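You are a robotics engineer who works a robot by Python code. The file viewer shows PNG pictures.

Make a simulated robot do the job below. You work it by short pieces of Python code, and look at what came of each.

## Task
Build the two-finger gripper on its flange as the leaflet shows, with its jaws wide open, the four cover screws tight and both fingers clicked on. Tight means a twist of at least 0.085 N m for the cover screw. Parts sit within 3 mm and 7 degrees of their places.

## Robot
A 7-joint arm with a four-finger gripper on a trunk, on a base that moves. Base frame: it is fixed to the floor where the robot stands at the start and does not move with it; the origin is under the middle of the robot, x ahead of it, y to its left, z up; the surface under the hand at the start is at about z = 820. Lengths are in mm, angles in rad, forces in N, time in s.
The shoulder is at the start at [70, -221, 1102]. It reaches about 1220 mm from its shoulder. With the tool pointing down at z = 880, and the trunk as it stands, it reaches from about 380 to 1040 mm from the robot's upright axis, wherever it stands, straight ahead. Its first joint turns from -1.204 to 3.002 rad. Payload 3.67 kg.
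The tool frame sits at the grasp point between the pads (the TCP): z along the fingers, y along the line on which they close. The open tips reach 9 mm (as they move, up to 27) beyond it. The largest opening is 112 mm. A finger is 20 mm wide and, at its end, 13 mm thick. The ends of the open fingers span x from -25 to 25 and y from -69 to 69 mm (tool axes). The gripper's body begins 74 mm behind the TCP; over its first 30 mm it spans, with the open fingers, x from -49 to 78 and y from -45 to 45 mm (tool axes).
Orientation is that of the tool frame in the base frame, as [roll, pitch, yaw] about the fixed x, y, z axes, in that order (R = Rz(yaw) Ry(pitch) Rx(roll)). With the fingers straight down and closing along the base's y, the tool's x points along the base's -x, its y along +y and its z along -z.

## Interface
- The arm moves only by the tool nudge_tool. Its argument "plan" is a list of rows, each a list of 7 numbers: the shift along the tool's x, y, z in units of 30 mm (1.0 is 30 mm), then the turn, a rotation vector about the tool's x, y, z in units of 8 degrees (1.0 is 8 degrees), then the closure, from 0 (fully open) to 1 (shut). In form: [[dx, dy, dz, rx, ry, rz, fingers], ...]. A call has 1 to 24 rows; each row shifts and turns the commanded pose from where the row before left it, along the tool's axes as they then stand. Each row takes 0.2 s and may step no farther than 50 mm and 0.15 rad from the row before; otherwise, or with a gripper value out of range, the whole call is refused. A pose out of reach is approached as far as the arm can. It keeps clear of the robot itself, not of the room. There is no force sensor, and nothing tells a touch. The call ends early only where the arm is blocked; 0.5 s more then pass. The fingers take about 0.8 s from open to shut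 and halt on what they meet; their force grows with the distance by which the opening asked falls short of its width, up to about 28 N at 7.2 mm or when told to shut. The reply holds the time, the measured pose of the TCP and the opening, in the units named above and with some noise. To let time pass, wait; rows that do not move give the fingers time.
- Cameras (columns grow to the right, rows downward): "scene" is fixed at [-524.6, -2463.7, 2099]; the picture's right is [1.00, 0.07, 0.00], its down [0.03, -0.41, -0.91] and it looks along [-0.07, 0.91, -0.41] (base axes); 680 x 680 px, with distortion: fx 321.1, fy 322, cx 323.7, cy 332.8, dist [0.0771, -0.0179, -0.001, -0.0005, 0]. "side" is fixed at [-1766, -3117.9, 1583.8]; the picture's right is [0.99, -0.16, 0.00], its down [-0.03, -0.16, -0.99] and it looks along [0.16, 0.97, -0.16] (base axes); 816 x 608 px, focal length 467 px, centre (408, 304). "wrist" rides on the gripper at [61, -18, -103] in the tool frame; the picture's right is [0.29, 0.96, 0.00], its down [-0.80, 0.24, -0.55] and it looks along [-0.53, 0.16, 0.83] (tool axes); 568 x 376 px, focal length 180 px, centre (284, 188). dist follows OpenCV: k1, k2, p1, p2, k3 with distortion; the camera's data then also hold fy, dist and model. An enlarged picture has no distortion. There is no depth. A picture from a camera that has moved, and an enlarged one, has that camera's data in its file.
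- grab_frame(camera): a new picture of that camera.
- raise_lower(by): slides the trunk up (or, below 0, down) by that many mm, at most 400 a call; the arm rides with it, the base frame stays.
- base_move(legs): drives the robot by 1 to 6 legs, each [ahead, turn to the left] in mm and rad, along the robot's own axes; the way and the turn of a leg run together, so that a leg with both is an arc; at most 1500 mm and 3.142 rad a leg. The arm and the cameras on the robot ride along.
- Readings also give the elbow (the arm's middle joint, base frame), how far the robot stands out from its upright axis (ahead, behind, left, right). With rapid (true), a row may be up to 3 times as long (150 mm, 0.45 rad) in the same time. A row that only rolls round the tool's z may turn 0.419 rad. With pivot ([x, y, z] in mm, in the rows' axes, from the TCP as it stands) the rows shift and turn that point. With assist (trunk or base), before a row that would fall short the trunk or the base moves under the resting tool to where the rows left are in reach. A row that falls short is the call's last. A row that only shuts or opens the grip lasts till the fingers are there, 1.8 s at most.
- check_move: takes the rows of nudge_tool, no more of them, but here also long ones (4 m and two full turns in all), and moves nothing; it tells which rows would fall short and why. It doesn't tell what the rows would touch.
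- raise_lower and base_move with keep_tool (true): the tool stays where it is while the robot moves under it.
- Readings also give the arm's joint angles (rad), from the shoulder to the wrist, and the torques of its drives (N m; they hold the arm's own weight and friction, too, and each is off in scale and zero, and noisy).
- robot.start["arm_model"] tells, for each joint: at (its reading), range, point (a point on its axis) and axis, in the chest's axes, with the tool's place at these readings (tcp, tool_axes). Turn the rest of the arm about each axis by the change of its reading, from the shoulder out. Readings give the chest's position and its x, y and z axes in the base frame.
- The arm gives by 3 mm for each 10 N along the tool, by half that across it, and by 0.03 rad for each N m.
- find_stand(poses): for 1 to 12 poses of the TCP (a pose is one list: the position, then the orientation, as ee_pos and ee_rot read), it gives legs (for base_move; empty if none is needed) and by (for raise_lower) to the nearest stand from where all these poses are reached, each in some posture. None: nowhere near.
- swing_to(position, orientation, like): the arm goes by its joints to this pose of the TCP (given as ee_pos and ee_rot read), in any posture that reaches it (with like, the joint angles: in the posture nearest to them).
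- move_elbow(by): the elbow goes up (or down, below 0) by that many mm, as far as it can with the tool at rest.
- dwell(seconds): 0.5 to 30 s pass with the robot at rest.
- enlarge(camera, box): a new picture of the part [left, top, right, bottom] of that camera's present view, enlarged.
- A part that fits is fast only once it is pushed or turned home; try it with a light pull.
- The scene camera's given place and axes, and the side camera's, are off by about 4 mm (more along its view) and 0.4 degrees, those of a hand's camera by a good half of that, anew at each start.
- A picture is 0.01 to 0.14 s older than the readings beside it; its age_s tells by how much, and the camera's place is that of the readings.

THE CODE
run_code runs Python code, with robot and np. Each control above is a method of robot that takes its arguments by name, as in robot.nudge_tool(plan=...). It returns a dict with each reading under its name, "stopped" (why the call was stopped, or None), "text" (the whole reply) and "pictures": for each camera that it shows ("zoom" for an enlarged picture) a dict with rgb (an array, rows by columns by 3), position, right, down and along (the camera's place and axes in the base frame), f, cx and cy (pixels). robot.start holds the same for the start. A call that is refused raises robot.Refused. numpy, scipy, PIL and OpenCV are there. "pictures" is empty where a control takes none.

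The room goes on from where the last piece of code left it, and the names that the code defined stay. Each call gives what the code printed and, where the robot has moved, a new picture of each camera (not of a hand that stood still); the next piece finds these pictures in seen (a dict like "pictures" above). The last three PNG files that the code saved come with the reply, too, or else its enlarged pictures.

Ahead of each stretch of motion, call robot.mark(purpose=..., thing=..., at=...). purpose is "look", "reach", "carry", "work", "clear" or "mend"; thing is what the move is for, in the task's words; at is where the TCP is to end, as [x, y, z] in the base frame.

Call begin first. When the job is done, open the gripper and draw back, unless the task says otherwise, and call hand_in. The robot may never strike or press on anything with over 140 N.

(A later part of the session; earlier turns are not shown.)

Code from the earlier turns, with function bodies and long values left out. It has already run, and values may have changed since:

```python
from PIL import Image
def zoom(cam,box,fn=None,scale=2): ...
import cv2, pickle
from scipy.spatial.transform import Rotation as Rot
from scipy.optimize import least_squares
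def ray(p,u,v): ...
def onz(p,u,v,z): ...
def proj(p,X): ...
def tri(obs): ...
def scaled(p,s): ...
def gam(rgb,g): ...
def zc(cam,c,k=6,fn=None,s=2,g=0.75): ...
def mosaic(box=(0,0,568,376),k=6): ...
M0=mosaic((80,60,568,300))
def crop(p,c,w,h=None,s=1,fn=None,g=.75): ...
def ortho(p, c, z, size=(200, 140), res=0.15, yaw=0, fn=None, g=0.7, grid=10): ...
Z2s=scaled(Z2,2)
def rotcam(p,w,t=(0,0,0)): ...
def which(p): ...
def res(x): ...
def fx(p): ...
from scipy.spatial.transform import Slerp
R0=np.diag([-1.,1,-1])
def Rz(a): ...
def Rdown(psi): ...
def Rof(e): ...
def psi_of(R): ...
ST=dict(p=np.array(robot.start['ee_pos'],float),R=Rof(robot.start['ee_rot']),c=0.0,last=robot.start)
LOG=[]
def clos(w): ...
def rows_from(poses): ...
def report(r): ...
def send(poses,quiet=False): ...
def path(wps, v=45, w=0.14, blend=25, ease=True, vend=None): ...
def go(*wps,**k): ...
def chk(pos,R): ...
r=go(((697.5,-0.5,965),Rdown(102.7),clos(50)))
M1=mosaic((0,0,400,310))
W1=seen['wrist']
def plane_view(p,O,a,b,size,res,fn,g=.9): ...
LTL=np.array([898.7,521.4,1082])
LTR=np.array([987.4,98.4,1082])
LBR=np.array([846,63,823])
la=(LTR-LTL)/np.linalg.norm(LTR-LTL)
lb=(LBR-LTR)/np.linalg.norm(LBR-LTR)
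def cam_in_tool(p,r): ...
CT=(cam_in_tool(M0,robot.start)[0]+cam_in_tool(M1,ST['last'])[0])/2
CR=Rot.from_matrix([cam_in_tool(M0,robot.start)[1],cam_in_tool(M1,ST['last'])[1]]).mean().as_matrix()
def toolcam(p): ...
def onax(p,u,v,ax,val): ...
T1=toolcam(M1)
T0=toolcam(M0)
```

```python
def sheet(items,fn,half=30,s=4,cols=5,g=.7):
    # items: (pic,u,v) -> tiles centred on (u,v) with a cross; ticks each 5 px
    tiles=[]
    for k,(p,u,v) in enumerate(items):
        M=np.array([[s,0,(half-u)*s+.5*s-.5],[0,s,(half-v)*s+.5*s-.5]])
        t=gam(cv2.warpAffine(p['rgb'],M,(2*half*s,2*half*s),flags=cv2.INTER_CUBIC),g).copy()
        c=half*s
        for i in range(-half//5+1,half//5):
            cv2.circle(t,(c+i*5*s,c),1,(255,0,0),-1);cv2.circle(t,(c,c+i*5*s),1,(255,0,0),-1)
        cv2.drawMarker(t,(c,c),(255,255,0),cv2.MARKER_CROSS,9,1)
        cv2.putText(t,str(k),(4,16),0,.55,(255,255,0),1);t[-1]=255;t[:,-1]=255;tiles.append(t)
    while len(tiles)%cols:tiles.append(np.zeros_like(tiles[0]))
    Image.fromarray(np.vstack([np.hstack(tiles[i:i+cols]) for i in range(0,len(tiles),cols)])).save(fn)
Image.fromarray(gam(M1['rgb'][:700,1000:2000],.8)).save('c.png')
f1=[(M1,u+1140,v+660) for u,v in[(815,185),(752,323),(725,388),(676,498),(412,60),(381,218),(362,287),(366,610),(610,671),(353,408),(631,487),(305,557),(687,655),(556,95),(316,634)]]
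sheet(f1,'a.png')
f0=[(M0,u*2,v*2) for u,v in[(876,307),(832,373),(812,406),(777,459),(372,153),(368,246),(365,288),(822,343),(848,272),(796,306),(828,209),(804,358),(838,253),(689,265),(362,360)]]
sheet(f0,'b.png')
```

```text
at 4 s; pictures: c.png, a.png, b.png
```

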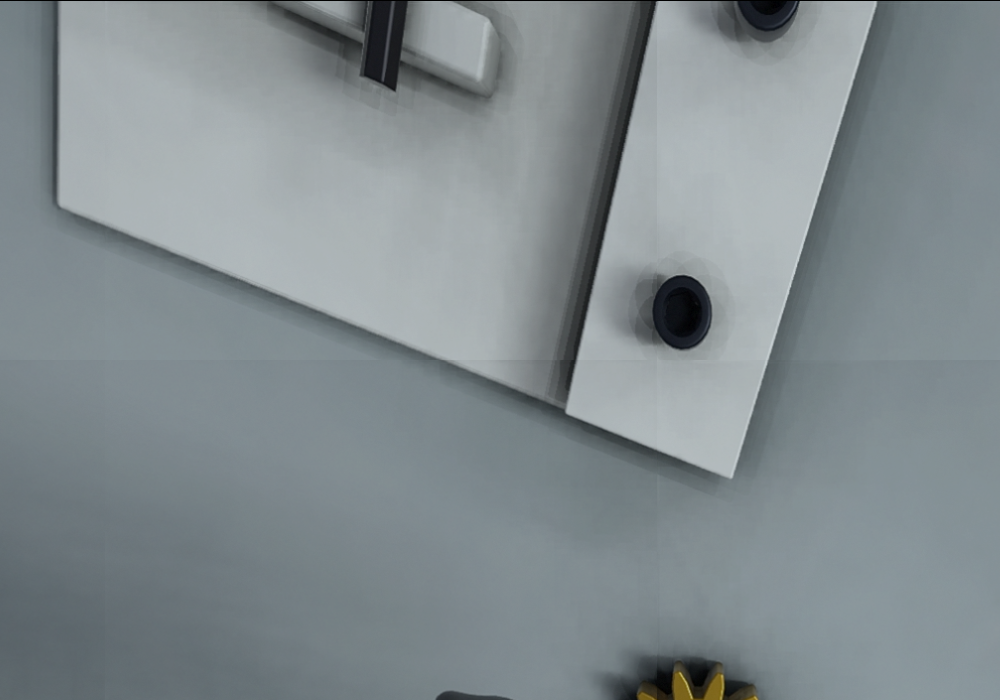

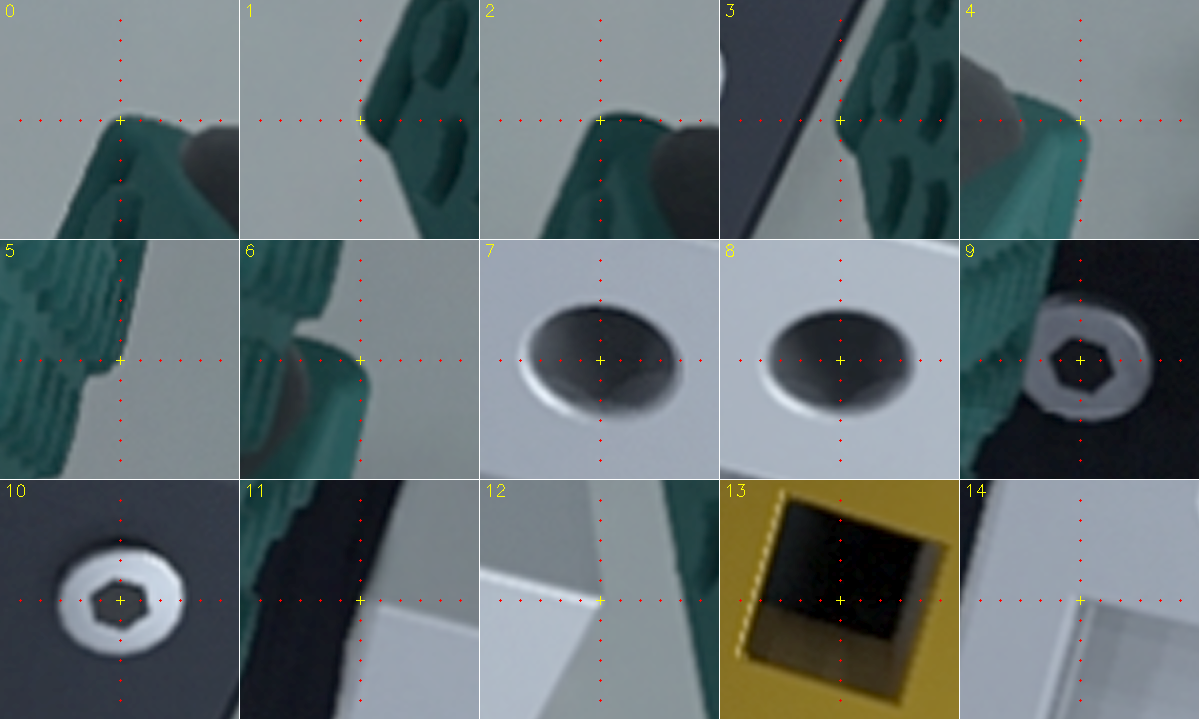

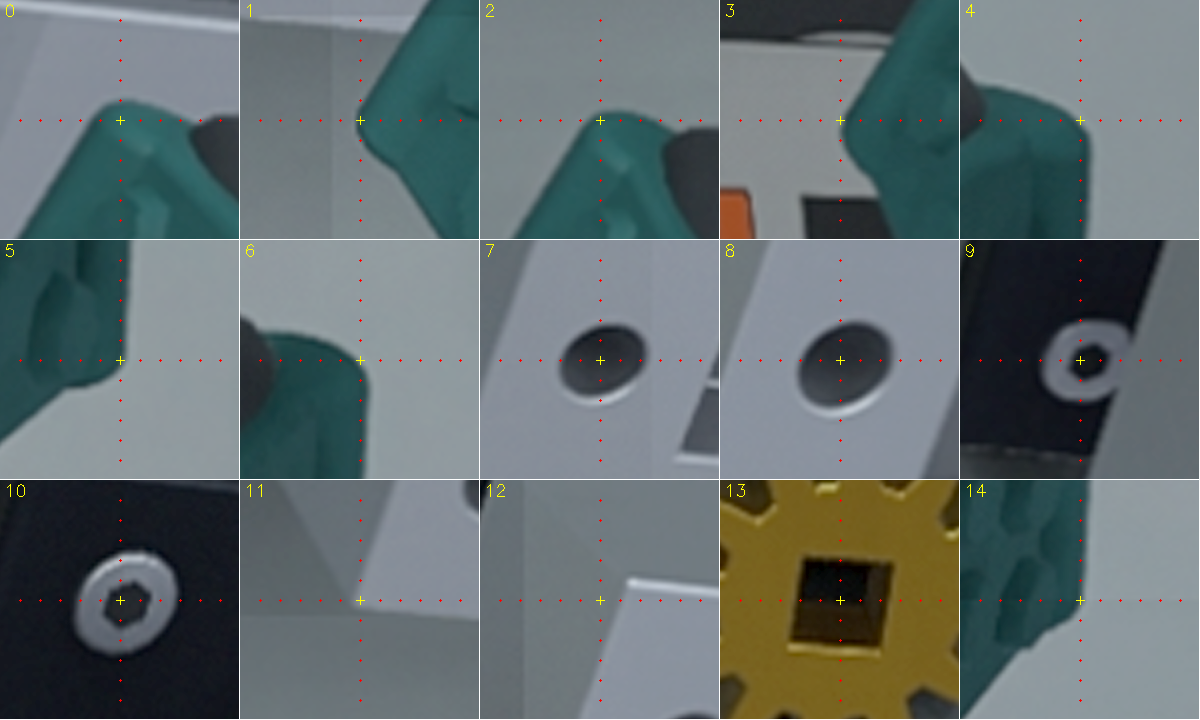

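```python
def off(t,du,dv): return (t[0],t[1]+du,t[2]+dv)
OBS={
 'hole_fr':[off(f0[7],.6,1.2),off(f1[7],0,.5)],
 'hole_nr':[off(f0[8],1.2,2.2),off(f1[8],-.4,.5)],
 'bolt_fr':[off(f0[9],2.2,.3),off(f1[9],.4,1.2)],
 'bolt_nr':[off(f0[10],1.5,1),off(f1[10],0,1.2)],
 'h_fr':[off(f0[11],-.5,1.7),off(f1[11],1,0)],
 'h_nr':[off(f0[12],6.8,-5.5),off(f1[12],1,.3)],
 'gear':[off(f0[13],.2,1),off(f1[13],.3,-.5)],
 's4':[(Z2s,684,268),(M1,1682,312)],
 'tray_nl':[(Z2s,773.5,199),(M1,1732,478)],
 'tray_fl':[(Z2s,721,589),(M1,1058,206)],
}
FING=[]
for t,(sx,sy) in zip(f1[:7],[(25,1),(5,1),(-5,1),(-25,1),(25,-1),(5,-1),(-5,-1)]):FING.append((t,sx,sy,49.8))
for t,(sx,sy) in zip([off(f0[0],-1,-3)]+f0[1:7]+[f0[14]],[(25,1),(5,1),(-5,1),(-25,1),(25,-1),(5,-1),(-5,-1),(-25,-1)]):FING.append((t,sx,sy,111.9))
def axes(p): return np.array([p['right'],p['down'],p['along']]).T
def corr(p,he=None):
    he=HE if he is None else he
    Rt=axes(p)@CR.T
    Rt=Rot.from_matrix(Rt).as_matrix()
    q=dict(p);q['position']=p['position']+Rt@he[:3]
    q['right'],q['down'],q['along']=(Rt@Rot.from_rotvec(he[3:6]).as_matrix()@CR).T
    q['Rt']=Rt;q['Pt']=p['position']-Rt@CT
    return q
CT=np.array([61,-18.5,-103.3])
def solveHE(verbose=True):
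    global HE,PTS,FP
    names=list(OBS);ws=sorted({f[3] for f in FING})
    X0=np.array([tri(OBS[n])[0] for n in names])
    def res(x):
        he=x[:6];dx,dy=x[6:8];zt=x[8:8+len(ws)];X=x[8+len(ws):].reshape(-1,3);r=[]
        for n,P in zip(names,X):
            for p,u,v in OBS[n]:
                r+=list((proj(corr(p,he),P)-[u,v])/p['f']*1080/0.8)
        for (p,u,v),sx,sy,w in FING:
            xx=sx-dx*np.sign(sx)*(1 if abs(sx)>10 else -1)
            r+=list((proj(corr(toolcam(p),he),[xx,sy*(w/2+dy),zt[ws.index(w)]])-[u,v])/p['f']*1080/2.)
        r+=list(he[:3]/2.5)+list(he[3:]/0.004)+[(dx-.3)/.5,(dy-.3)/.7,(zt[-1]-9)/1.5]
        return np.array(r)
    s=least_squares(res,np.r_[np.zeros(6),0,0,[20]*len(ws),X0.ravel()],loss='soft_l1',x_scale='jac')
    HE=s.x[:6];PTS=dict(zip(names,s.x[8+len(ws):].reshape(-1,3)));FP=s.x[6:8+len(ws)]
    cov=np.linalg.inv(s.jac.T@s.jac);sd=np.sqrt(np.diag(cov))
    print('HE',HE[:3],np.degrees(HE[3:]),'sd',sd[:3],np.degrees(sd[3:6]),'fing',FP,ws,'rms',np.std(s.fun))
    if verbose:
        for n in names:print(n,PTS[n],np.array(tri([(corr(p),u,v) for p,u,v in OBS[n]])[1]))
        print(s.fun)
solveHE()
for p in(M0,M1):print(corr(p)['Pt'],psi_of(corr(p)['Rt']))
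```

```text
HE [-2.14  1.69 -1.26] [ 0.24 -0.07  0.03] sd [0.32 0.17 1.43] [0.04 0.08 0.09] fing [ 0.16  0.43 26.08  9.42] [49.8, 111.9] rms 0.4420888498416947
hole_fr [695.92  78.88 916.73] [0.06 0.06]
hole_nr [648.59  69.99 916.56] [0.12 0.12]
bolt_fr [707.55  94.56 829.2 ] [0.2 0.2]
bolt_nr [632.58  80.34 829.19] [0.16 0.16]
h_fr [710.22  73.65 915.48] [0.07 0.07]
h_nr [637.56  59.04 916.26] [0. 0.]
gear [700.69  -0.15 829.58] [0.07 0.07]
s4 [739.55 -65.18 844.  ] [0.09 0.09]
tray_nl [720.   -48.5  834.74] [0.03 0.03]
tray_fl [845.25 -24.91 818.11] [0.09 0.09]
[-0.2  -0.26 -0.13  0.13 -0.53 -0.54 -0.3   0.36  0.67  0.61  0.33 -0.42  0.6   0.41  0.3  -0.43 -0.25 -0.33 -0.15  0.16 -0.02 -0.02 -0.01  0.01 -0.36 -0.12
 -0.09  0.18 -0.55  0.03 -0.04  0.17 -0.17 -0.01 -0.02  0.07  0.44  0.    0.04 -0.13 -0.18 -0.34  0.85 -0.17  0.1  -0.3   0.09  0.34  0.45  0.26 -0.85 -0.75
  0.84  1.01 -0.37 -0.86 -0.04  0.58 -0.09 -0.4   0.68  1.26  0.42  0.06 -0.44 -0.04  0.34  0.31 -0.38 -0.53 -0.86  0.67 -0.5   1.03 -0.32  0.15 -0.29  0.19
  0.28]
[ 630.15  -81.85 1115.8 ] 0.07352177369961437
[699.44  -1.72 964.65] 102.6109971565374
at 4 s; pictures: none, as the robot has not moved
```

```python
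def true(r=None):
    r=r or ST['last']
    p=r['pictures'].get('wrist') if r.get('pictures') else None
    if p is None: p=robot.grab_frame(camera='wrist')['pictures']['wrist']
    q=corr(p);return q['Pt'],q['Rt']
def report(r):
    P,Rm=true(r)
    e=np.degrees(Rot.from_matrix(Rm@ST['R'].T).as_rotvec())
    tilt=np.degrees(Rot.from_matrix(Rm@Rdown(psi_of(Rm)).T).as_rotvec())[:2]
    LOG[-1]['true']=(P,Rm)
    print('t %.1f'%r['time_s'],'TCP',P,'psi %.2f'%psi_of(Rm),'tilt',tilt,'| true-cmd',P-ST['p'],'rot',e,'| w',r['gripper_width'],'stop',r['stopped'],'\n   q',r['joint angles'],'tau',r['joint torques'])
def errs():
    P,Rm=true();return P-ST['p'],Rm@ST['R'].T
def gt(*wps,**k):
    # waypoints given as wanted true poses; present tracking offset is taken off
    e,E=errs()
    if 'e' in k: e=np.array(k.pop('e'),float)
    if 'E' in k: E=k.pop('E')
    return go(*[(np.array(w[0],float)-e,(E.T@w[1] if len(w)>1 and w[1] is not None else None),(w[2] if len(w)>2 else None)) for w in wps],**k)
print(true()[0],errs()[0])
r=gt(((700.7,-0.15,862),Rdown(102.7),clos(42)))
M2=mosaic((120,0,400,248))
Image.fromarray(gam(M2['rgb'],.8)).resize((1120,992),Image.LANCZOS).save('a.png')
```

```text
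[699.44  -1.72 964.65] [ 1.94 -1.22 -0.35]
t 5.3 TCP [699.23  -0.86 861.55] psi 102.55 tilt [0.01 0.26] | true-cmd [ 0.47 -1.93 -0.8 ] rot [-0.05  0.08 -0.24] | w 42.5 stop None 
   q [2.246, 0.183, 0.641, 1.829, -0.885, -0.805, -0.766] tau [42.29, -0.27, 5.31, -15.28, -0.03, -0.09, 0.17]
at 5 s; pictures: scene, wrist, side, a.png
```

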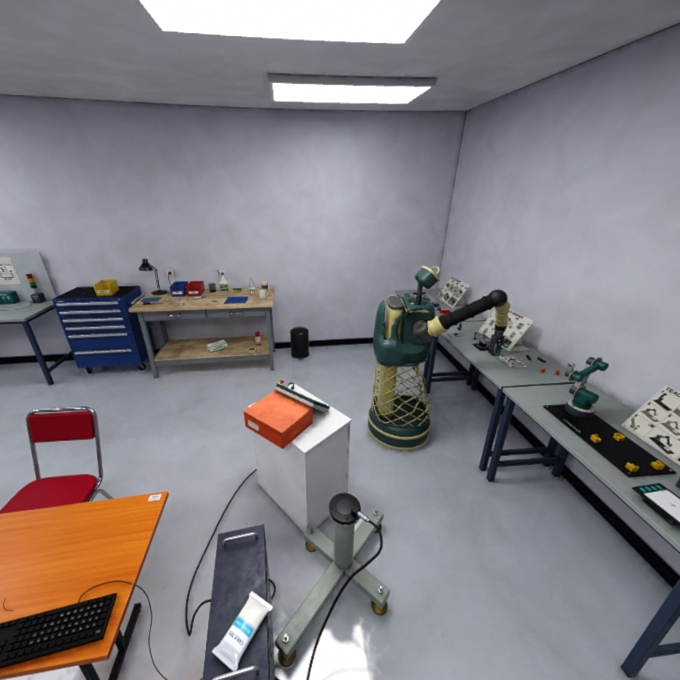

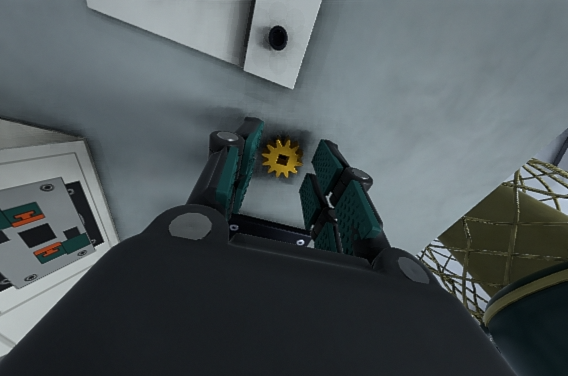

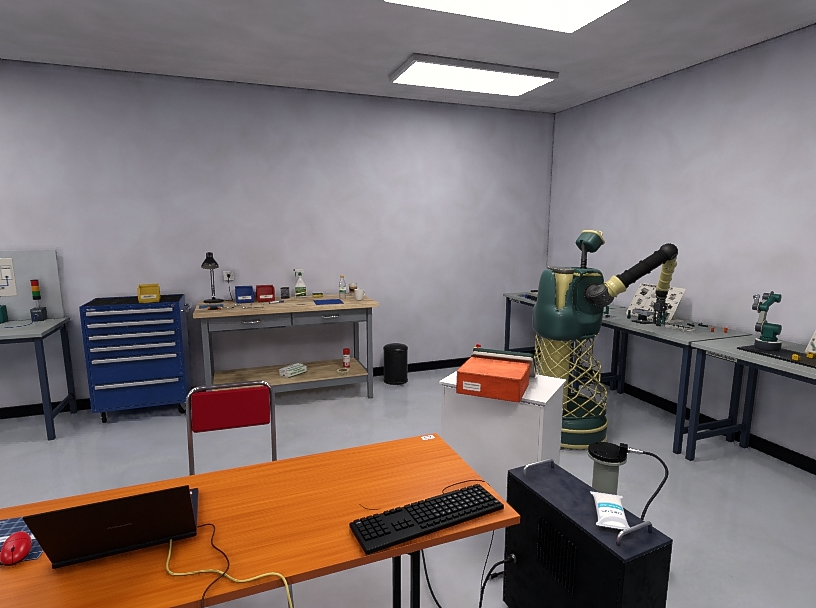

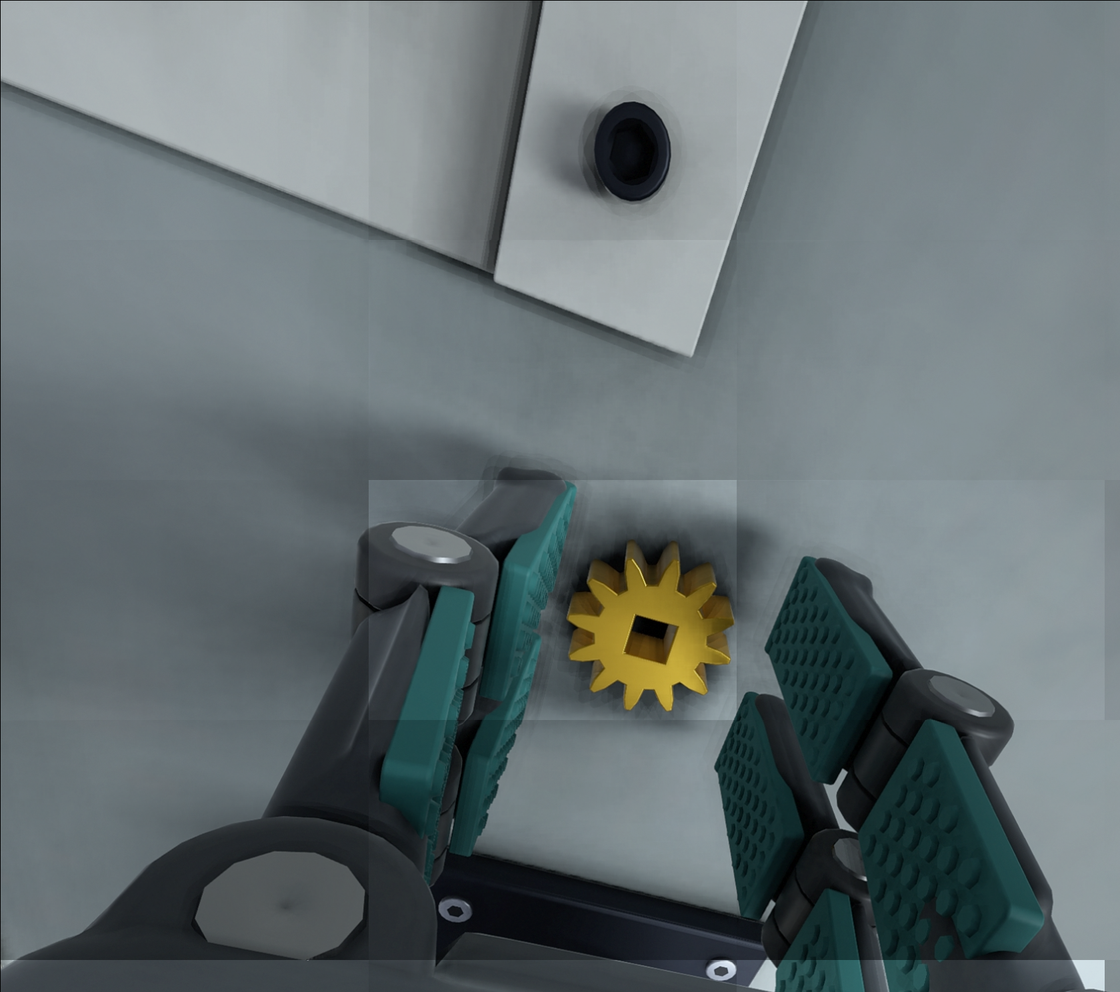

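```python
def unc(p):
    return p
f2=[(M2,u*1.5,v*1.5) for u,v in[(652,639),(455,911),(721,970.5),(633,151),(692,356),(495,279),(806,558),(765,649),(748,693),(715,767),(575,486),(541,634)]]
f2+= [(M1,1566,412),(Z2s,760,319),(M0,*proj(corr(M0),PTS['s4']))]
sheet(f2,'a.png')
o=ortho(corr(M2),(700.7,-0.15),829.6,(50,50),0.06,np.radians(12.7),'b.png',grid=5)
```

```text
at 5 s; pictures: a.png, b.png
```

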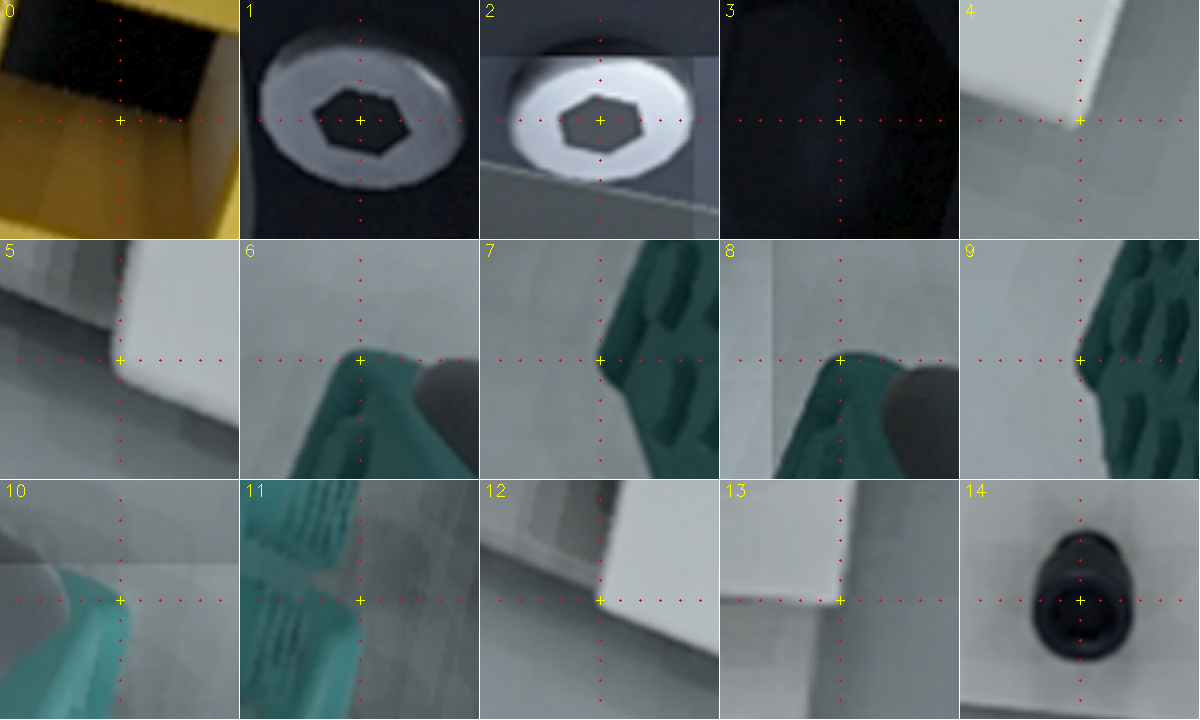

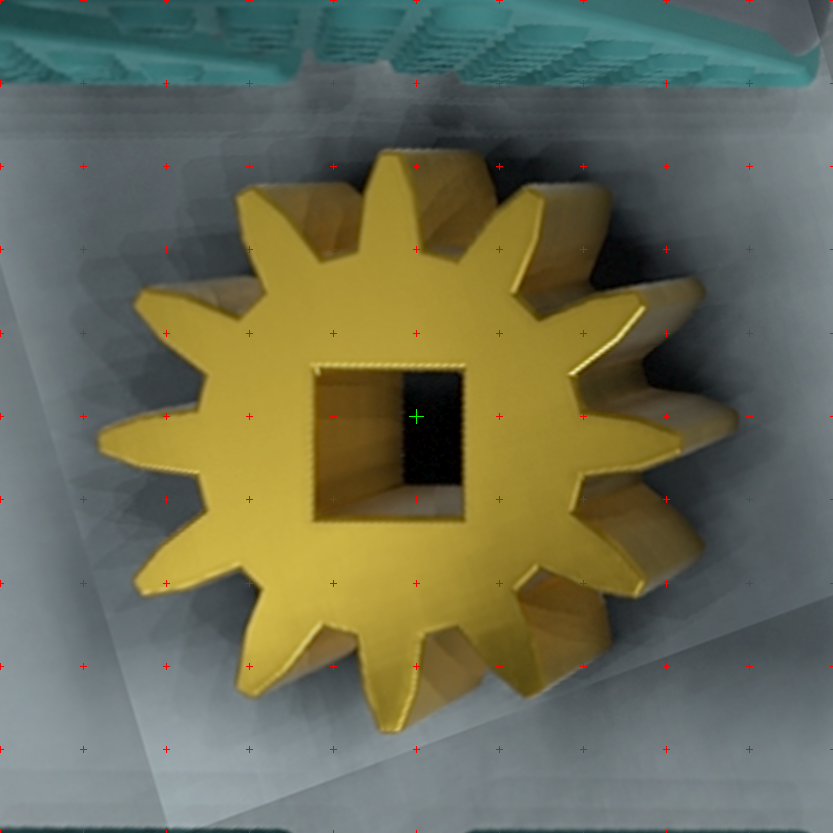

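```python
g=proj(corr(M2),o['back'](390,442.5));print(g,f2[0][1:])
OBS['gear'].append((M2,*g));OBS['bolt_fr'].append(off(f2[1],.6,.7));OBS['bolt_nr'].append(off(f2[2],.3,1))
OBS['s4'].append(f2[3]);OBS['tray_nl'].append(off(f2[4],-1,2.3))
OBS['tray_ml']=[off(f2[5],-2.5,2.3),off(f2[12],-.7,1.7),off(f2[13],0,1)]
for t,(sx,sy) in zip(f2[6:11],[(25,1),(5,1),(-5,1),(-25,1),(25,-1)]):FING.append((t,sx,sy,42.5))
solveHE()
```

```text
[975.51 959.54] (978.0, 958.5)
HE [-1.16  1.02 -2.2 ] [ 0.08 -0.41 -0.07] sd [0.28 0.17 1.47] [0.05 0.07 0.08] fing [ 0.1   0.69 25.83 25.5   8.65] [42.5, 49.8, 111.9] rms 2.2345881813562944
hole_fr [695.94  78.94 918.44] [0.42 0.42]
hole_nr [648.77  69.68 918.73] [0.37 0.37]
bolt_fr [707.    93.2  833.84] [0.52 0.46 0.86]
bolt_nr [632.92  79.04 833.79] [0.18 0.32 0.43]
h_fr [710.24  73.81 917.  ] [0.48 0.48]
h_nr [637.82  58.71 918.51] [0.23 0.23]
gear [700.37  -1.32 836.32] [0.35 0.53 0.52]
s4 [737.85 -64.25 851.23] [0.22 0.66 0.82]
tray_nl [719.14 -47.94 841.82] [0.2  0.61 0.65]
tray_fl [839.44 -25.8  831.01] [0.14 0.14]
tray_ml [748.78 -42.54 844.97] [0.84 0.7  0.14]
[-1.06 -2.84 -0.53  0.57 -1.66 -1.86 -0.61  0.78 -0.71 -1.85  2.3   0.81 -5.86 -0.14 -0.69 -0.66  1.93  0.17 -2.2   0.19 -1.08 -3.35 -0.51  0.55 -1.13 -0.94
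 -0.47  0.62 -2.37 -0.08  4.68  1.23 -0.93 -0.19  2.33 -0.66  8.15  9.65 -0.69 -0.86  1.76  0.51  4.71  7.02 -0.42 -1.14  0.74  0.02  0.06 -0.19 -0.82 -0.73
 10.74  6.18  0.39 -0.6   0.76  0.23  1.55  0.11  0.91 -0.67  0.73 -0.29  0.56  0.34 -0.85 -0.79  0.92  0.32 -0.23  0.18 -0.16  1.2  -0.   -0.48  0.58  0.83
  1.08  0.84  0.19  0.64  0.99  0.24  0.24 -0.77 -0.03 -0.42  0.96  0.7   0.   -0.36  0.84 -0.12  0.7   0.2  -0.46  0.41 -0.88  0.35 -1.77 -0.3  -0.39  0.56
 -0.23]
at 5 s; pictures: none, as the robot has not moved
```

```python
print(cam_in_tool(M2,ST['last'])[0],ST['last']['ee_pos'],ST['last']['ee_rot'],ST['p'])
def key(p): return tuple(np.round(p['position'],1))
VN={}
def corr(p,he=None,vn=None):
    he=HE if he is None else he
    vn=VN.get(key(p),np.zeros(6)) if vn is None else vn
    Rt=Rot.from_matrix(axes(p)@CR.T).as_matrix()
    Pt=p['position']-Rt@CT+vn[:3]
    Rt=Rot.from_rotvec(vn[3:]).as_matrix()@Rt
    q=dict(p);q['position']=Pt+Rt@(CT+he[:3])
    q['right'],q['down'],q['along']=(Rt@Rot.from_rotvec(he[3:6]).as_matrix()@CR).T
    q['Rt']=Rt;q['Pt']=Pt
    return q
DIST=[]
def solveHE(verbose=True,sp=.6,sr=.002):
    global HE,PTS,FP,VN
    names=list(OBS);ws=sorted({f[3] for f in FING});views=list(dict.fromkeys(key(o[0]) for n in names for o in OBS[n]))
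    X0=np.array([PTS[n] if n in PTS else tri([(corr(p),u,v) for p,u,v in OBS[n]])[0] for n in names]);a=8+len(ws);b=a+6*len(views)
    def res(x):
        he=x[:6];dx,dy=x[6:8];zt=x[8:a];V=x[a:b].reshape(-1,6);X=x[b:].reshape(-1,3);r=[];cache={}
        for n,P in zip(names,X):
            for p,u,v in OBS[n]:
                if id(p) not in cache:cache[id(p)]=corr(p,he,V[views.index(key(p))])
                r+=list((proj(cache[id(p)],P)-[u,v])/p['f']*1080/0.8)
        for (p,u,v),sx,sy,w in FING:
            xx=sx-dx*np.sign(sx)*(1 if abs(sx)>10 else -1)
            r+=list((proj(corr(toolcam(p),he,np.zeros(6)),[xx,sy*(w/2+dy),zt[ws.index(w)]])-[u,v])/p['f']*1080/2.)
        r+=list(he[:3]/2.5)+list(he[3:]/0.004)+[(dx-.3)/.5,(dy-.3)/.7,(zt[-1]-9)/1.]
        r+=list((V[:,:3]/sp).ravel())+list((V[:,3:]/sr).ravel())
        for n1,n2,d,sd in DIST:r.append((np.linalg.norm(X[names.index(n1)]-X[names.index(n2)])-d)/sd)
        return np.array(r)
    s=least_squares(res,np.r_[np.zeros(6),0,0,[20]*len(ws),np.zeros(6*len(views)),X0.ravel()],loss='soft_l1',x_scale='jac')
    HE=s.x[:6];PTS=dict(zip(names,s.x[b:].reshape(-1,3)));FP=s.x[6:a];VN=dict(zip(views,s.x[a:b].reshape(-1,6)))
    cov=np.linalg.inv(s.jac.T@s.jac);sd=np.sqrt(np.diag(cov))
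    print('HE',HE[:3],np.degrees(HE[3:]),'sd',sd[:3],np.degrees(sd[3:6]),'fing',FP,ws,'rms',np.std(s.fun))
    for v in views:print('view',np.array(v),VN[v][:3],np.degrees(VN[v][3:]))
    if verbose:
        for n,e in zip(names,sd[b:].reshape(-1,3)):print(n,PTS[n],e,np.array(tri([(corr(p),u,v) for p,u,v in OBS[n]])[1]))
solveHE()
for p in(M0,M1,M2):print(corr(p)['Pt'],psi_of(corr(p)['Rt']))
```

```text
[  59.97  -17.08 -102.78] [700.8, -1.7, 862.0] [3.137, 0.0, -1.351] [698.76   1.07 862.35]
HE [-1.98  1.09 -1.59] [ 0.03 -0.11 -0.06] sd [0.34 0.34 1.04] [0.12 0.14 0.09] fing [ 0.15  0.56 26.26 25.95  9.21] [42.5, 49.8, 111.9] rms 0.44596447138938333
view [ 569.  -100.4 1219. ] [-0.08 -0.21 -0.17] [-0.03  0.03  0.  ]
view [ 730.5  -57.1 1068.1] [-0.51  0.61  0.19] [ 0.01  0.01 -0.03]
view [731.  -56.4 964.7] [ 0.76 -0.24 -0.02] [0.01 0.   0.02]
hole_fr [695.35  79.09 917.7 ] [0.63 0.81 1.32] [0.06 0.06]
hole_nr [648.1   70.17 917.63] [0.6  0.73 1.27] [0.05 0.05]
bolt_fr [706.58  94.47 830.85] [0.69 0.88 1.51] [0.02 0.08 0.08]
bolt_nr [631.94  80.4  830.75] [0.71 0.78 1.48] [0.12 0.12 0.04]
h_fr [709.63  73.86 916.44] [0.65 0.83 1.36] [0.09 0.09]
h_nr [637.09  59.23 917.36] [0.6  0.7  1.27] [0.1 0.1]
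gear [699.96   0.11 831.48] [0.65 0.61 1.51] [0.09 0.1  0.01]
s4 [738.7  -64.65 845.84] [0.69 0.54 1.72] [0.09 0.04 0.09]
tray_nl [719.23 -47.79 836.48] [0.66 0.54 1.65] [0.08 0.1  0.19]
tray_fl [842.5  -24.71 822.2 ] [1.98 0.77 3.86] [0.07 0.07]
tray_ml [750.32 -41.91 837.53] [0.72 0.56 1.91] [0.08 0.02 0.09]
[ 630.07  -82.06 1115.63] 0.0782781183632286
[698.93  -1.11 964.84] 102.58446094801417
[699.99  -1.1  861.53] 102.56271015909485
at 5 s; pictures: none, as the robot has not moved
```

```python
AM=robot.start['arm_model']
def fk(r):
    q=np.array(r['joint angles'])-np.array(AM['at'])
    R=np.eye(3);t=np.zeros(3)
    for i in range(7):
        Ri=Rot.from_rotvec(np.array(AM['axis'][i])/np.linalg.norm(AM['axis'][i])*q[i]).as_matrix();pt=np.array(AM['point'][i])
        t=t+R@(pt-Ri@pt);R=R@Ri
    C=np.array(r['chest axes']).T
    return np.array(r['chest position'])+C@(R@np.array(AM['tcp'])+t),C@R@np.array(AM['tool_axes']).T
for L in LOG:print(fk(L['r'])[0],psi_of(fk(L['r'])[1]),L['r']['ee_pos'],L['p'])
def tc(p): return corr(toolcam(p),HE,np.zeros(6))
def true(r=None):
    r=r or ST['last']
    p=r['pictures'].get('wrist') if r.get('pictures') else None
    if p is None: p=robot.grab_frame(camera='wrist')['pictures']['wrist']
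    q=corr(p,HE,np.zeros(6))
    return (q['Pt']+np.array(r['ee_pos']))/2,Rot.from_matrix([q['Rt'],Rof(r['ee_rot'])]).mean().as_matrix()
q=corr(M2);G=onz(q,*g,q['position'][2]-136.2);print('gear',G,'rel',G-q['Pt'])
d=G-q['Pt'];d[2]=-11.3
robot.mark(purpose='reach',thing='pinion',at=list(ST['p']+d))
poses=path([(ST['p']+d,Rz(0.14)@ST['R'],clos(41))],v=8)
poses+=[(poses[-1][0],poses[-1][1],clos(22))]
r=send(poses)
G1=zc('wrist',(283,165),5,'a.png')
```

```text
[699.28  -0.71 964.84] 102.6427695023478 [699.2, -0.6, 964.4] [697.5  -0.5 965. ]
[700.41  -0.56 861.69] 102.60573846964031 [700.8, -1.7, 862.0] [698.76   1.07 862.35]
gear [699.64   0.7  830.06] rel [ -0.35   1.8  -31.47]
t 6.9 TCP [698.75   1.01 850.18] psi 102.52 tilt [-0.07  0.27] | true-cmd [ 0.34 -1.86 -0.87] rot [-0.14  0.09 -0.41] | w 31.4 stop None 
   q [2.232, 0.171, 0.634, 1.827, -0.89, -0.787, -0.759] tau [41.93, 0.16, 5.29, -15.73, 0.06, -0.16, 0.18]
at 7 s; pictures: scene, wrist, side, a.png
```

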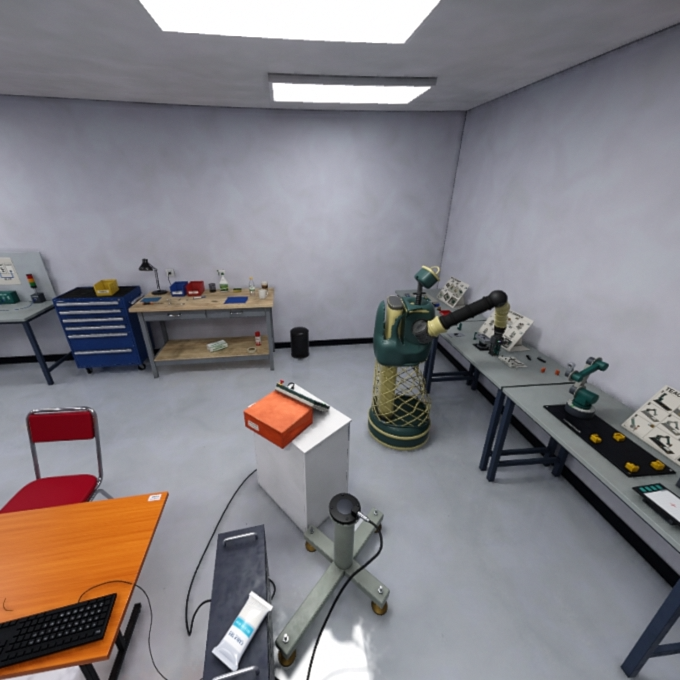

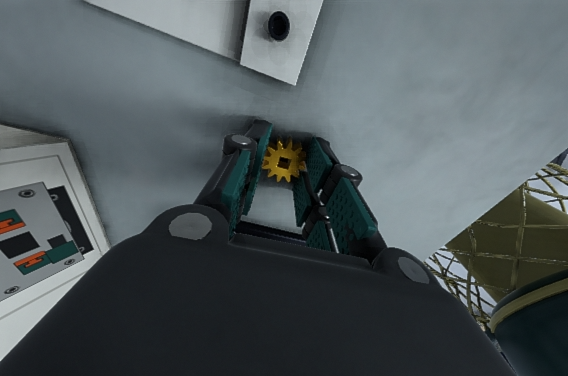

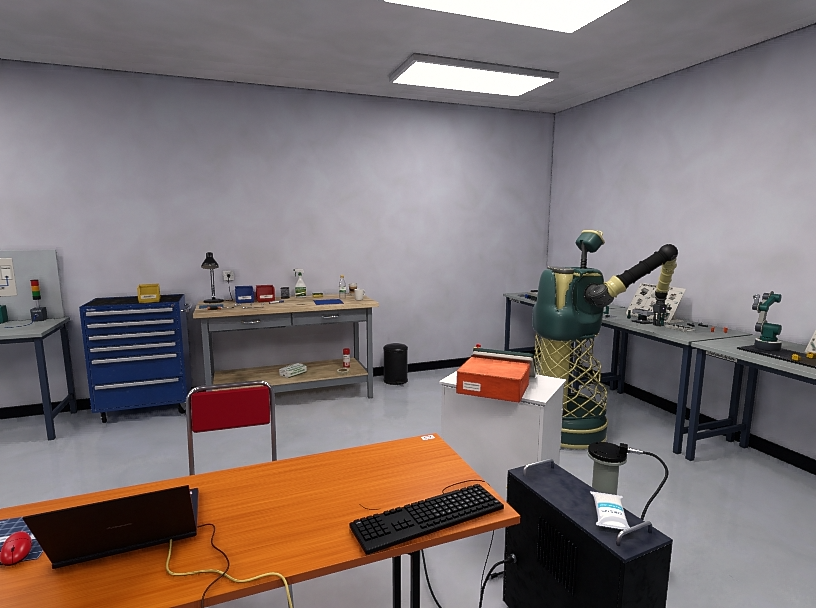

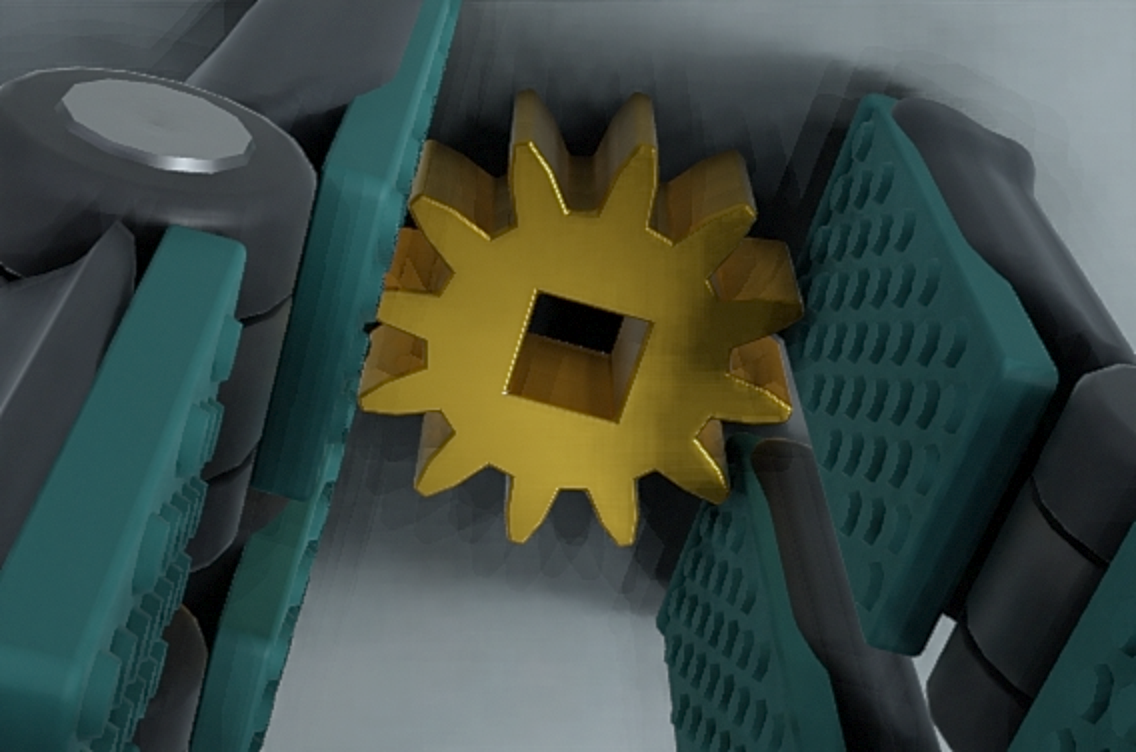

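```python
def true(r=None):
    r=r or ST['last']
    p=r['pictures'].get('wrist') if r.get('pictures') else None
    if p is None: p=robot.grab_frame(camera='wrist')['pictures']['wrist']
    q=corr(p,HE,np.zeros(6));a,b=fk(r)
    return (q['Pt']+np.array(r['ee_pos'])+a)/3,Rot.from_matrix([q['Rt'],Rof(r['ee_rot']),b]).mean().as_matrix()
robot.mark(purpose='carry',thing='pinion',at=[660.4,134.5,935])
r=gt(((697,8,965),),((660.4,134.5,995),Rdown(100.7)),blend=35)
M3=mosaic((190,10,374,252))
Image.fromarray(gam(M3['rgb'],.8)).save('a.png')
```

```text
t 8.9 TCP [661.73 134.74 995.86] psi 101.05 tilt [ 0.21 -0.22] | true-cmd [ 1.88 -1.07 -0.15] rot [ 0.09 -0.1  -0.02] | w 31.4 stop None 
   q [2.384, 0.051, 0.826, 1.749, -0.696, -0.97, -0.681] tau [37.9, 5.92, 5.68, -19.36, -0.02, -0.13, 0.17]
at 9 s; pictures: scene, wrist, side, a.png
```

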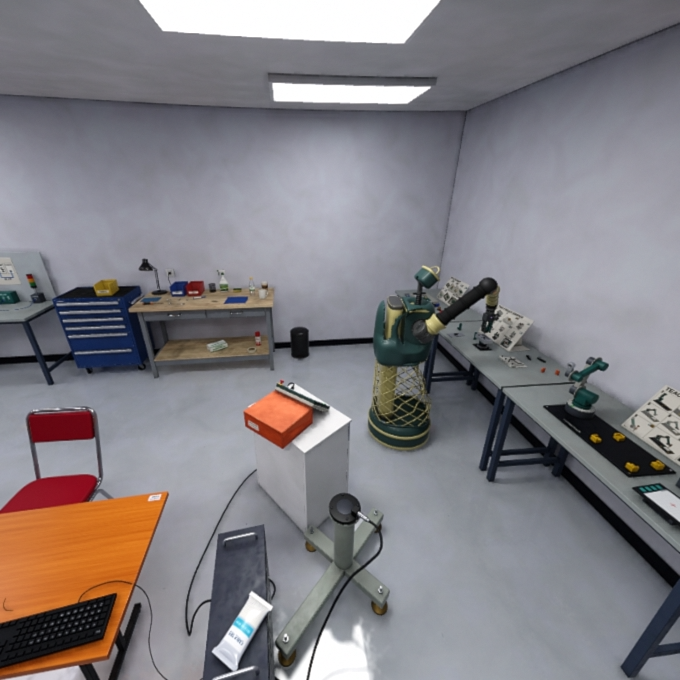

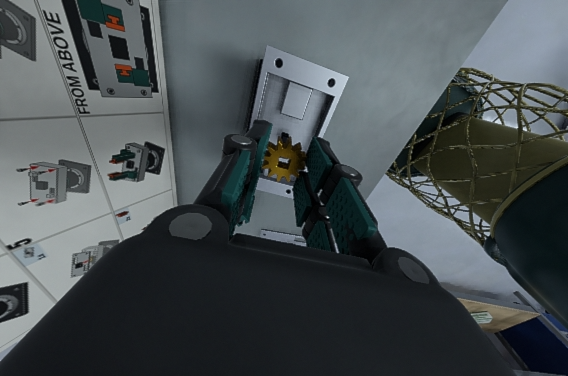

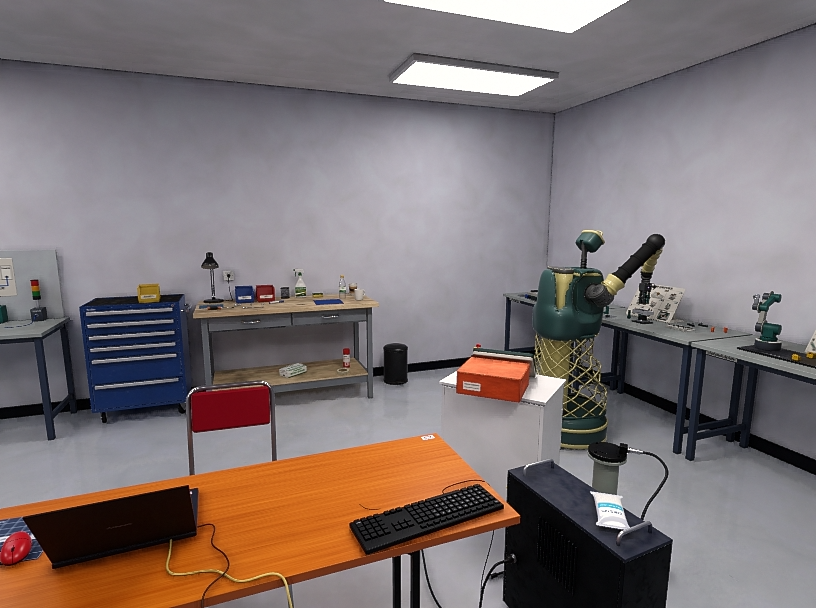

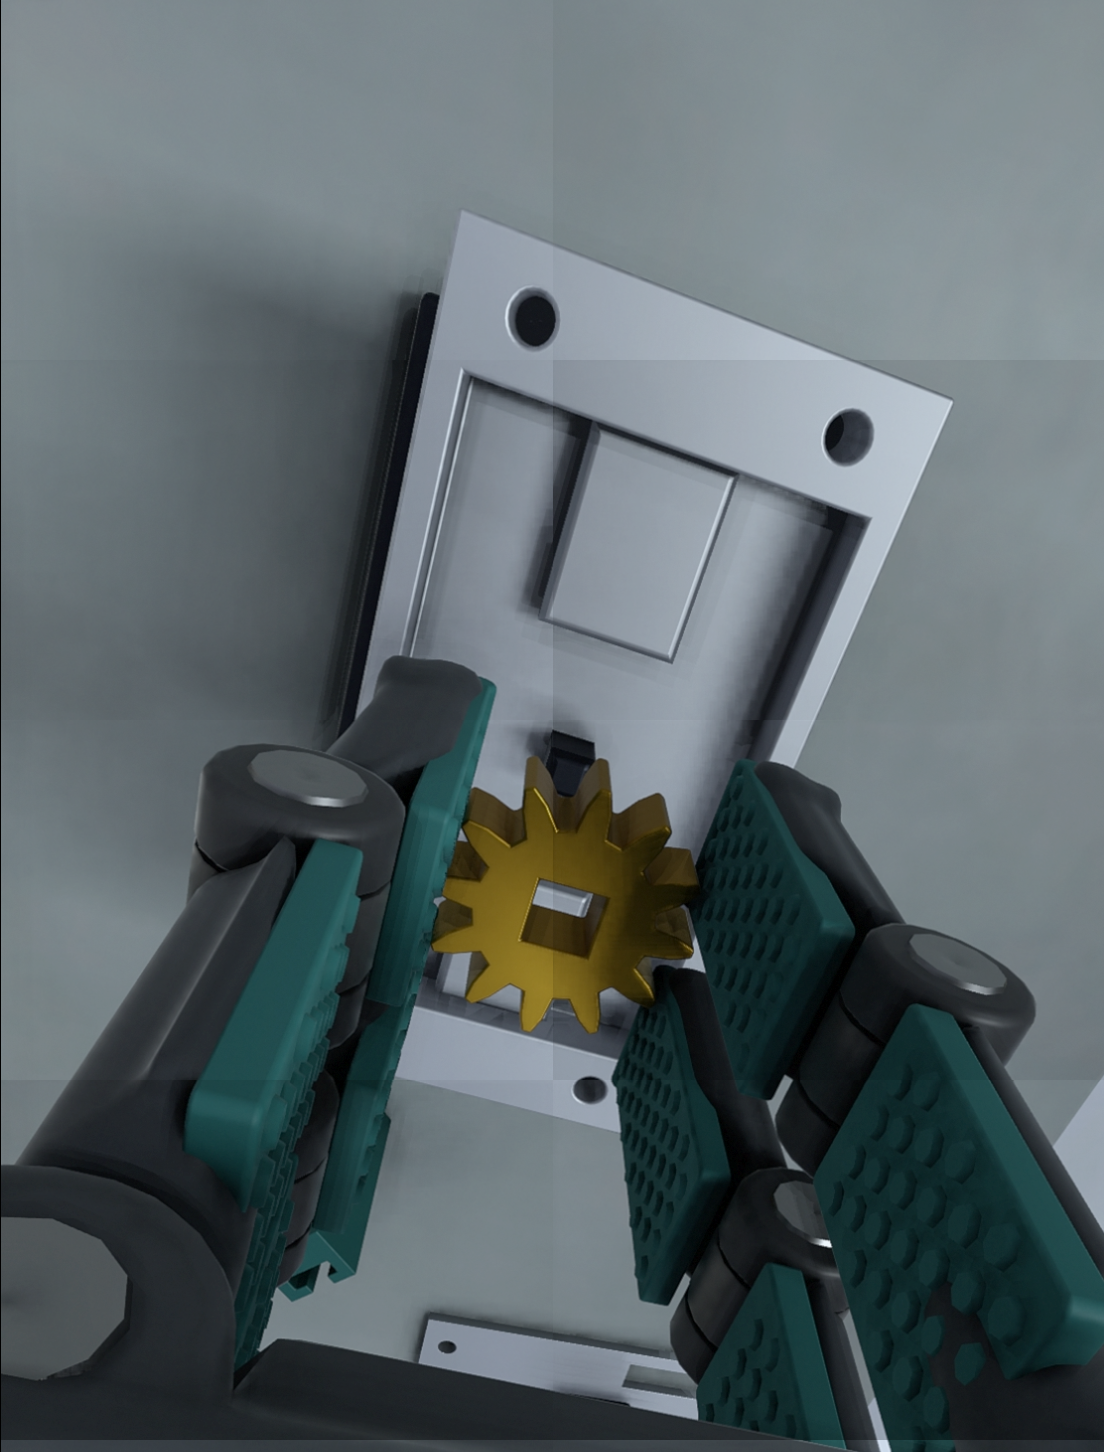

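```python
ML=mosaic((0,0,184,330))
plane_view(corr(ML),LTL+la*20+lb*20,la,lb,(420,280),0.28,'c.png')
from scipy.ndimage import map_coordinates,gaussian_filter
def ztip(w): return 26.9-58+np.sqrt(58**2-((w-29)/2)**2)
def handmask(p,w,grow=1.5,extra=()):
    q=tc(p);m=np.zeros(p['rgb'].shape[:2],np.uint8);zt=ztip(w)
    def hull(P):
        P=np.array(P,float);P=P[(P-q['position'])@q['along']>4]
        cv2.fillConvexPoly(m,cv2.convexHull(np.clip(proj(q,P),-2e4,2e4).astype(np.int32)),1)
    for sy in(1,-1):
        for xa,xb in((5-grow,25+grow),(-25-grow,-5+grow)):
            hull([(x,sy*y,z) for x in(xa,xb) for y in(w/2-grow/2,w/2+13+grow) for z in(zt+grow/2,zt-45)])
            hull([(x,sy*y,z) for x in(xa-2,xb+2) for y,z in((w/2-1,zt-42),(w/2+19,zt-40),(w/2+19,zt-58),(8,-75),(38,-75))])
    # body
    k=p['f']/180.1
    B=np.array([(0,376),(0,360),(120,240),(155,222),(175,203),(205,201),(228,218),(230,232),(240,230),(370,256),(385,243),(410,248),(440,275),(520,376)],float)
    cv2.fillPoly(m,[((B-[284,188])*k+[p['cx'],p['cy']]).astype(np.int32)],1)
    for P in extra:hull(P)
    return m>0
def seg(a,b,step=1.5,trim=1.2):
    a=np.array(a,float);b=np.array(b,float);L=np.linalg.norm(b-a);t=(b-a)/L
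    s=np.linspace(trim,L-trim,max(2,int(L/step)));return np.c_[a+s[:,None]*t,np.tile(t,(len(s),1))]
def circ(c,r,n=16,a0=0,a1=360):
    a=np.radians(a0+(np.arange(n)+.5)/n*(a1-a0));return np.c_[c[0]+r*np.cos(a),c[1]+r*np.sin(a),np.full(n,c[2]),-np.sin(a),np.cos(a),0*a]
def poly(P,**k): return np.vstack([seg(P[i],P[(i+1)%len(P)],**k) for i in range(len(P))])
def rect(hx,hy,z,cx=0,cy=0,**k): return poly([(cx+hx,cy+hy,z),(cx-hx,cy+hy,z),(cx-hx,cy-hy,z),(cx+hx,cy-hy,z)],**k)
def xf(E,R,t): return np.c_[E[:,:3]@R.T+t,E[:,3:]@R.T]
def findedges(p,E,rad,mask=None,thr=1.2,g=.6):
    if '_g' not in p or p['_g'][0]!=g:
        p['_g']=(g,cv2.GaussianBlur((255*(p['rgb']/255.)**g).astype(np.float32),(0,0),1.0))
    im=p['_g'][1];H,W=im.shape[:2]
    P=proj(p,E[:,:3]);T=proj(p,E[:,:3]+.01*E[:,3:])-P;T/=np.linalg.norm(T,axis=1)[:,None];N=np.c_[-T[:,1],T[:,0]]
    s=np.arange(-rad,rad+.01,.5)
    prof=0
    for dt in(-2,0,2):
        S=P[:,None]+s[None,:,None]*N[:,None]+dt*T[:,None]-.5
        prof=prof+np.stack([map_coordinates(im[...,c],[S[...,1],S[...,0]],order=1,mode='nearest') for c in range(3)],-1)/3
    gr=np.linalg.norm(prof[:,2:]-prof[:,:-2],axis=2)/1.7;s=s[1:-1]
    i=np.argmax(gr*np.exp(-.5*(s/rad*1.0)**2),1);ar=np.arange(len(P))
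    ok=(i>0)&(i<len(s)-1)&(gr[ar,i]>thr)&(P[:,0]>rad+2)&(P[:,0]<W-rad-2)&(P[:,1]>rad+2)&(P[:,1]<H-rad-2)
    i=np.clip(i,1,len(s)-2);a,b,c=gr[ar,i-1],gr[ar,i],gr[ar,i+1];d=s[i]+.5*np.clip(.5*(a-c)/(a-2*b+c-1e-9),-1,1)
    if mask is not None: ok&=~mask[np.clip(P[:,1].astype(int),0,H-1),np.clip(P[:,0].astype(int),0,W-1)]
    return P+d[:,None]*N,N,ok
def efit(views,x0,prior=None,rads=(14,8,5,3.5),show=None,g=.6,quiet=False,thr=1.2):
    # views: list of (pic, mask, fn(x)->edges in that pic's frame)
    x=np.array(x0,float)
    for rad in rads:
        D=[findedges(p,f(x),rad,m,thr,g) for p,m,f in views]
        def res(x):
            r=[np.sum((proj(p,f(x)[:,:3])-Q)*N,1)[ok] for (p,m,f),(Q,N,ok) in zip(views,D)]
            if prior is not None:r.append(prior(x))
            return np.concatenate(r)
        s=least_squares(res,x,loss='cauchy',f_scale=max(.8,rad/4),x_scale='jac');x=s.x
    if not quiet:print('edges',[int(d[2].sum()) for d in D],'med',np.round(np.median(abs(s.fun)),2),'in',np.round(np.mean(abs(s.fun)<1.5),2))
    if show:
        for (p,m,f),(Q,N,ok),fn in zip(views,D,show):
            if fn:overlay(p,[f(x)[ok]],fn,g=g)
    return x
def overlay(p,Es,fn,g=.6,pad=40,maxs=1200,box=None):
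    Ps=[proj(p,E[:,:3]) for E in Es];A=np.vstack(Ps);H,W=p['rgb'].shape[:2]
    l,t=np.maximum(A.min(0)-pad,0).astype(int);r_,b=np.minimum(A.max(0)+pad,[W,H]).astype(int)
    if box is not None:l,t,r_,b=box
    s=min(4,maxs/max(r_-l,b-t));im=gam(p['rgb'][t:b,l:r_],g);im=cv2.resize(im,(int((r_-l)*s),int((b-t)*s)),interpolation=cv2.INTER_CUBIC)
    for P,col in zip(Ps,[(255,0,0),(0,255,0),(0,160,255),(255,255,0),(255,0,255)]):
        for u,v in P:cv2.circle(im,(int(((u-l)*s-.5)*16),int(((v-t)*s-.5)*16)),18,col,-1,cv2.LINE_AA,4)
    Image.fromarray(im).save(fn)
def gearE(z=0,ro=17.5):
    E=[]
    for k in range(12):
        for sg in(1,-1):
            E.append(xf(np.vstack([seg((12.3,sg*1.85,z),(15,sg*1.55,z),.7,.3),seg((15,sg*1.55,z),(ro,sg*.6,z),.7,.3)]),Rz(30*k),0))
        E.append(xf(seg((ro,-.6,z),(ro,.6,z),.5,.3),Rz(30*k),0))
    return np.vstack(E+[rect(4.5,4.5,z,step=.7,trim=.6)])
def pose6(x): return Rot.from_rotvec(np.radians([x[4],x[5],0])).as_matrix()@Rz(x[3]),np.array(x[:3])
# held parts are fitted in a hand frame: origin TCP, axes as the base's when psi=0 (x forward, y left, z up)
def hc(p):
    q=tc(p);q=dict(q)
    for k in('position','right','down','along'):q[k]=R0@q[k]
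    return q
H3=hc(M3);m3=handmask(M3,31.4,0)
xg=efit([(H3,None,lambda x:xf(gearE(),*pose6(x)))],[0,0,-20,0,0,0],lambda x:x[4:]/.5,show=['a.png'],rads=(8,5,3,3))
print('gear in hand',xg)
o=ortho(corr(M3),(660.4,134.5),916.8,(160,90),0.12,np.radians(10.7),'b.png',grid=10)
```

```text
edges [212] med 0.53 in 0.82
gear in hand [ -0.94   0.18 -20.06  -0.16  -0.58   0.03]
at 9 s; pictures: c.png, a.png, b.png
```

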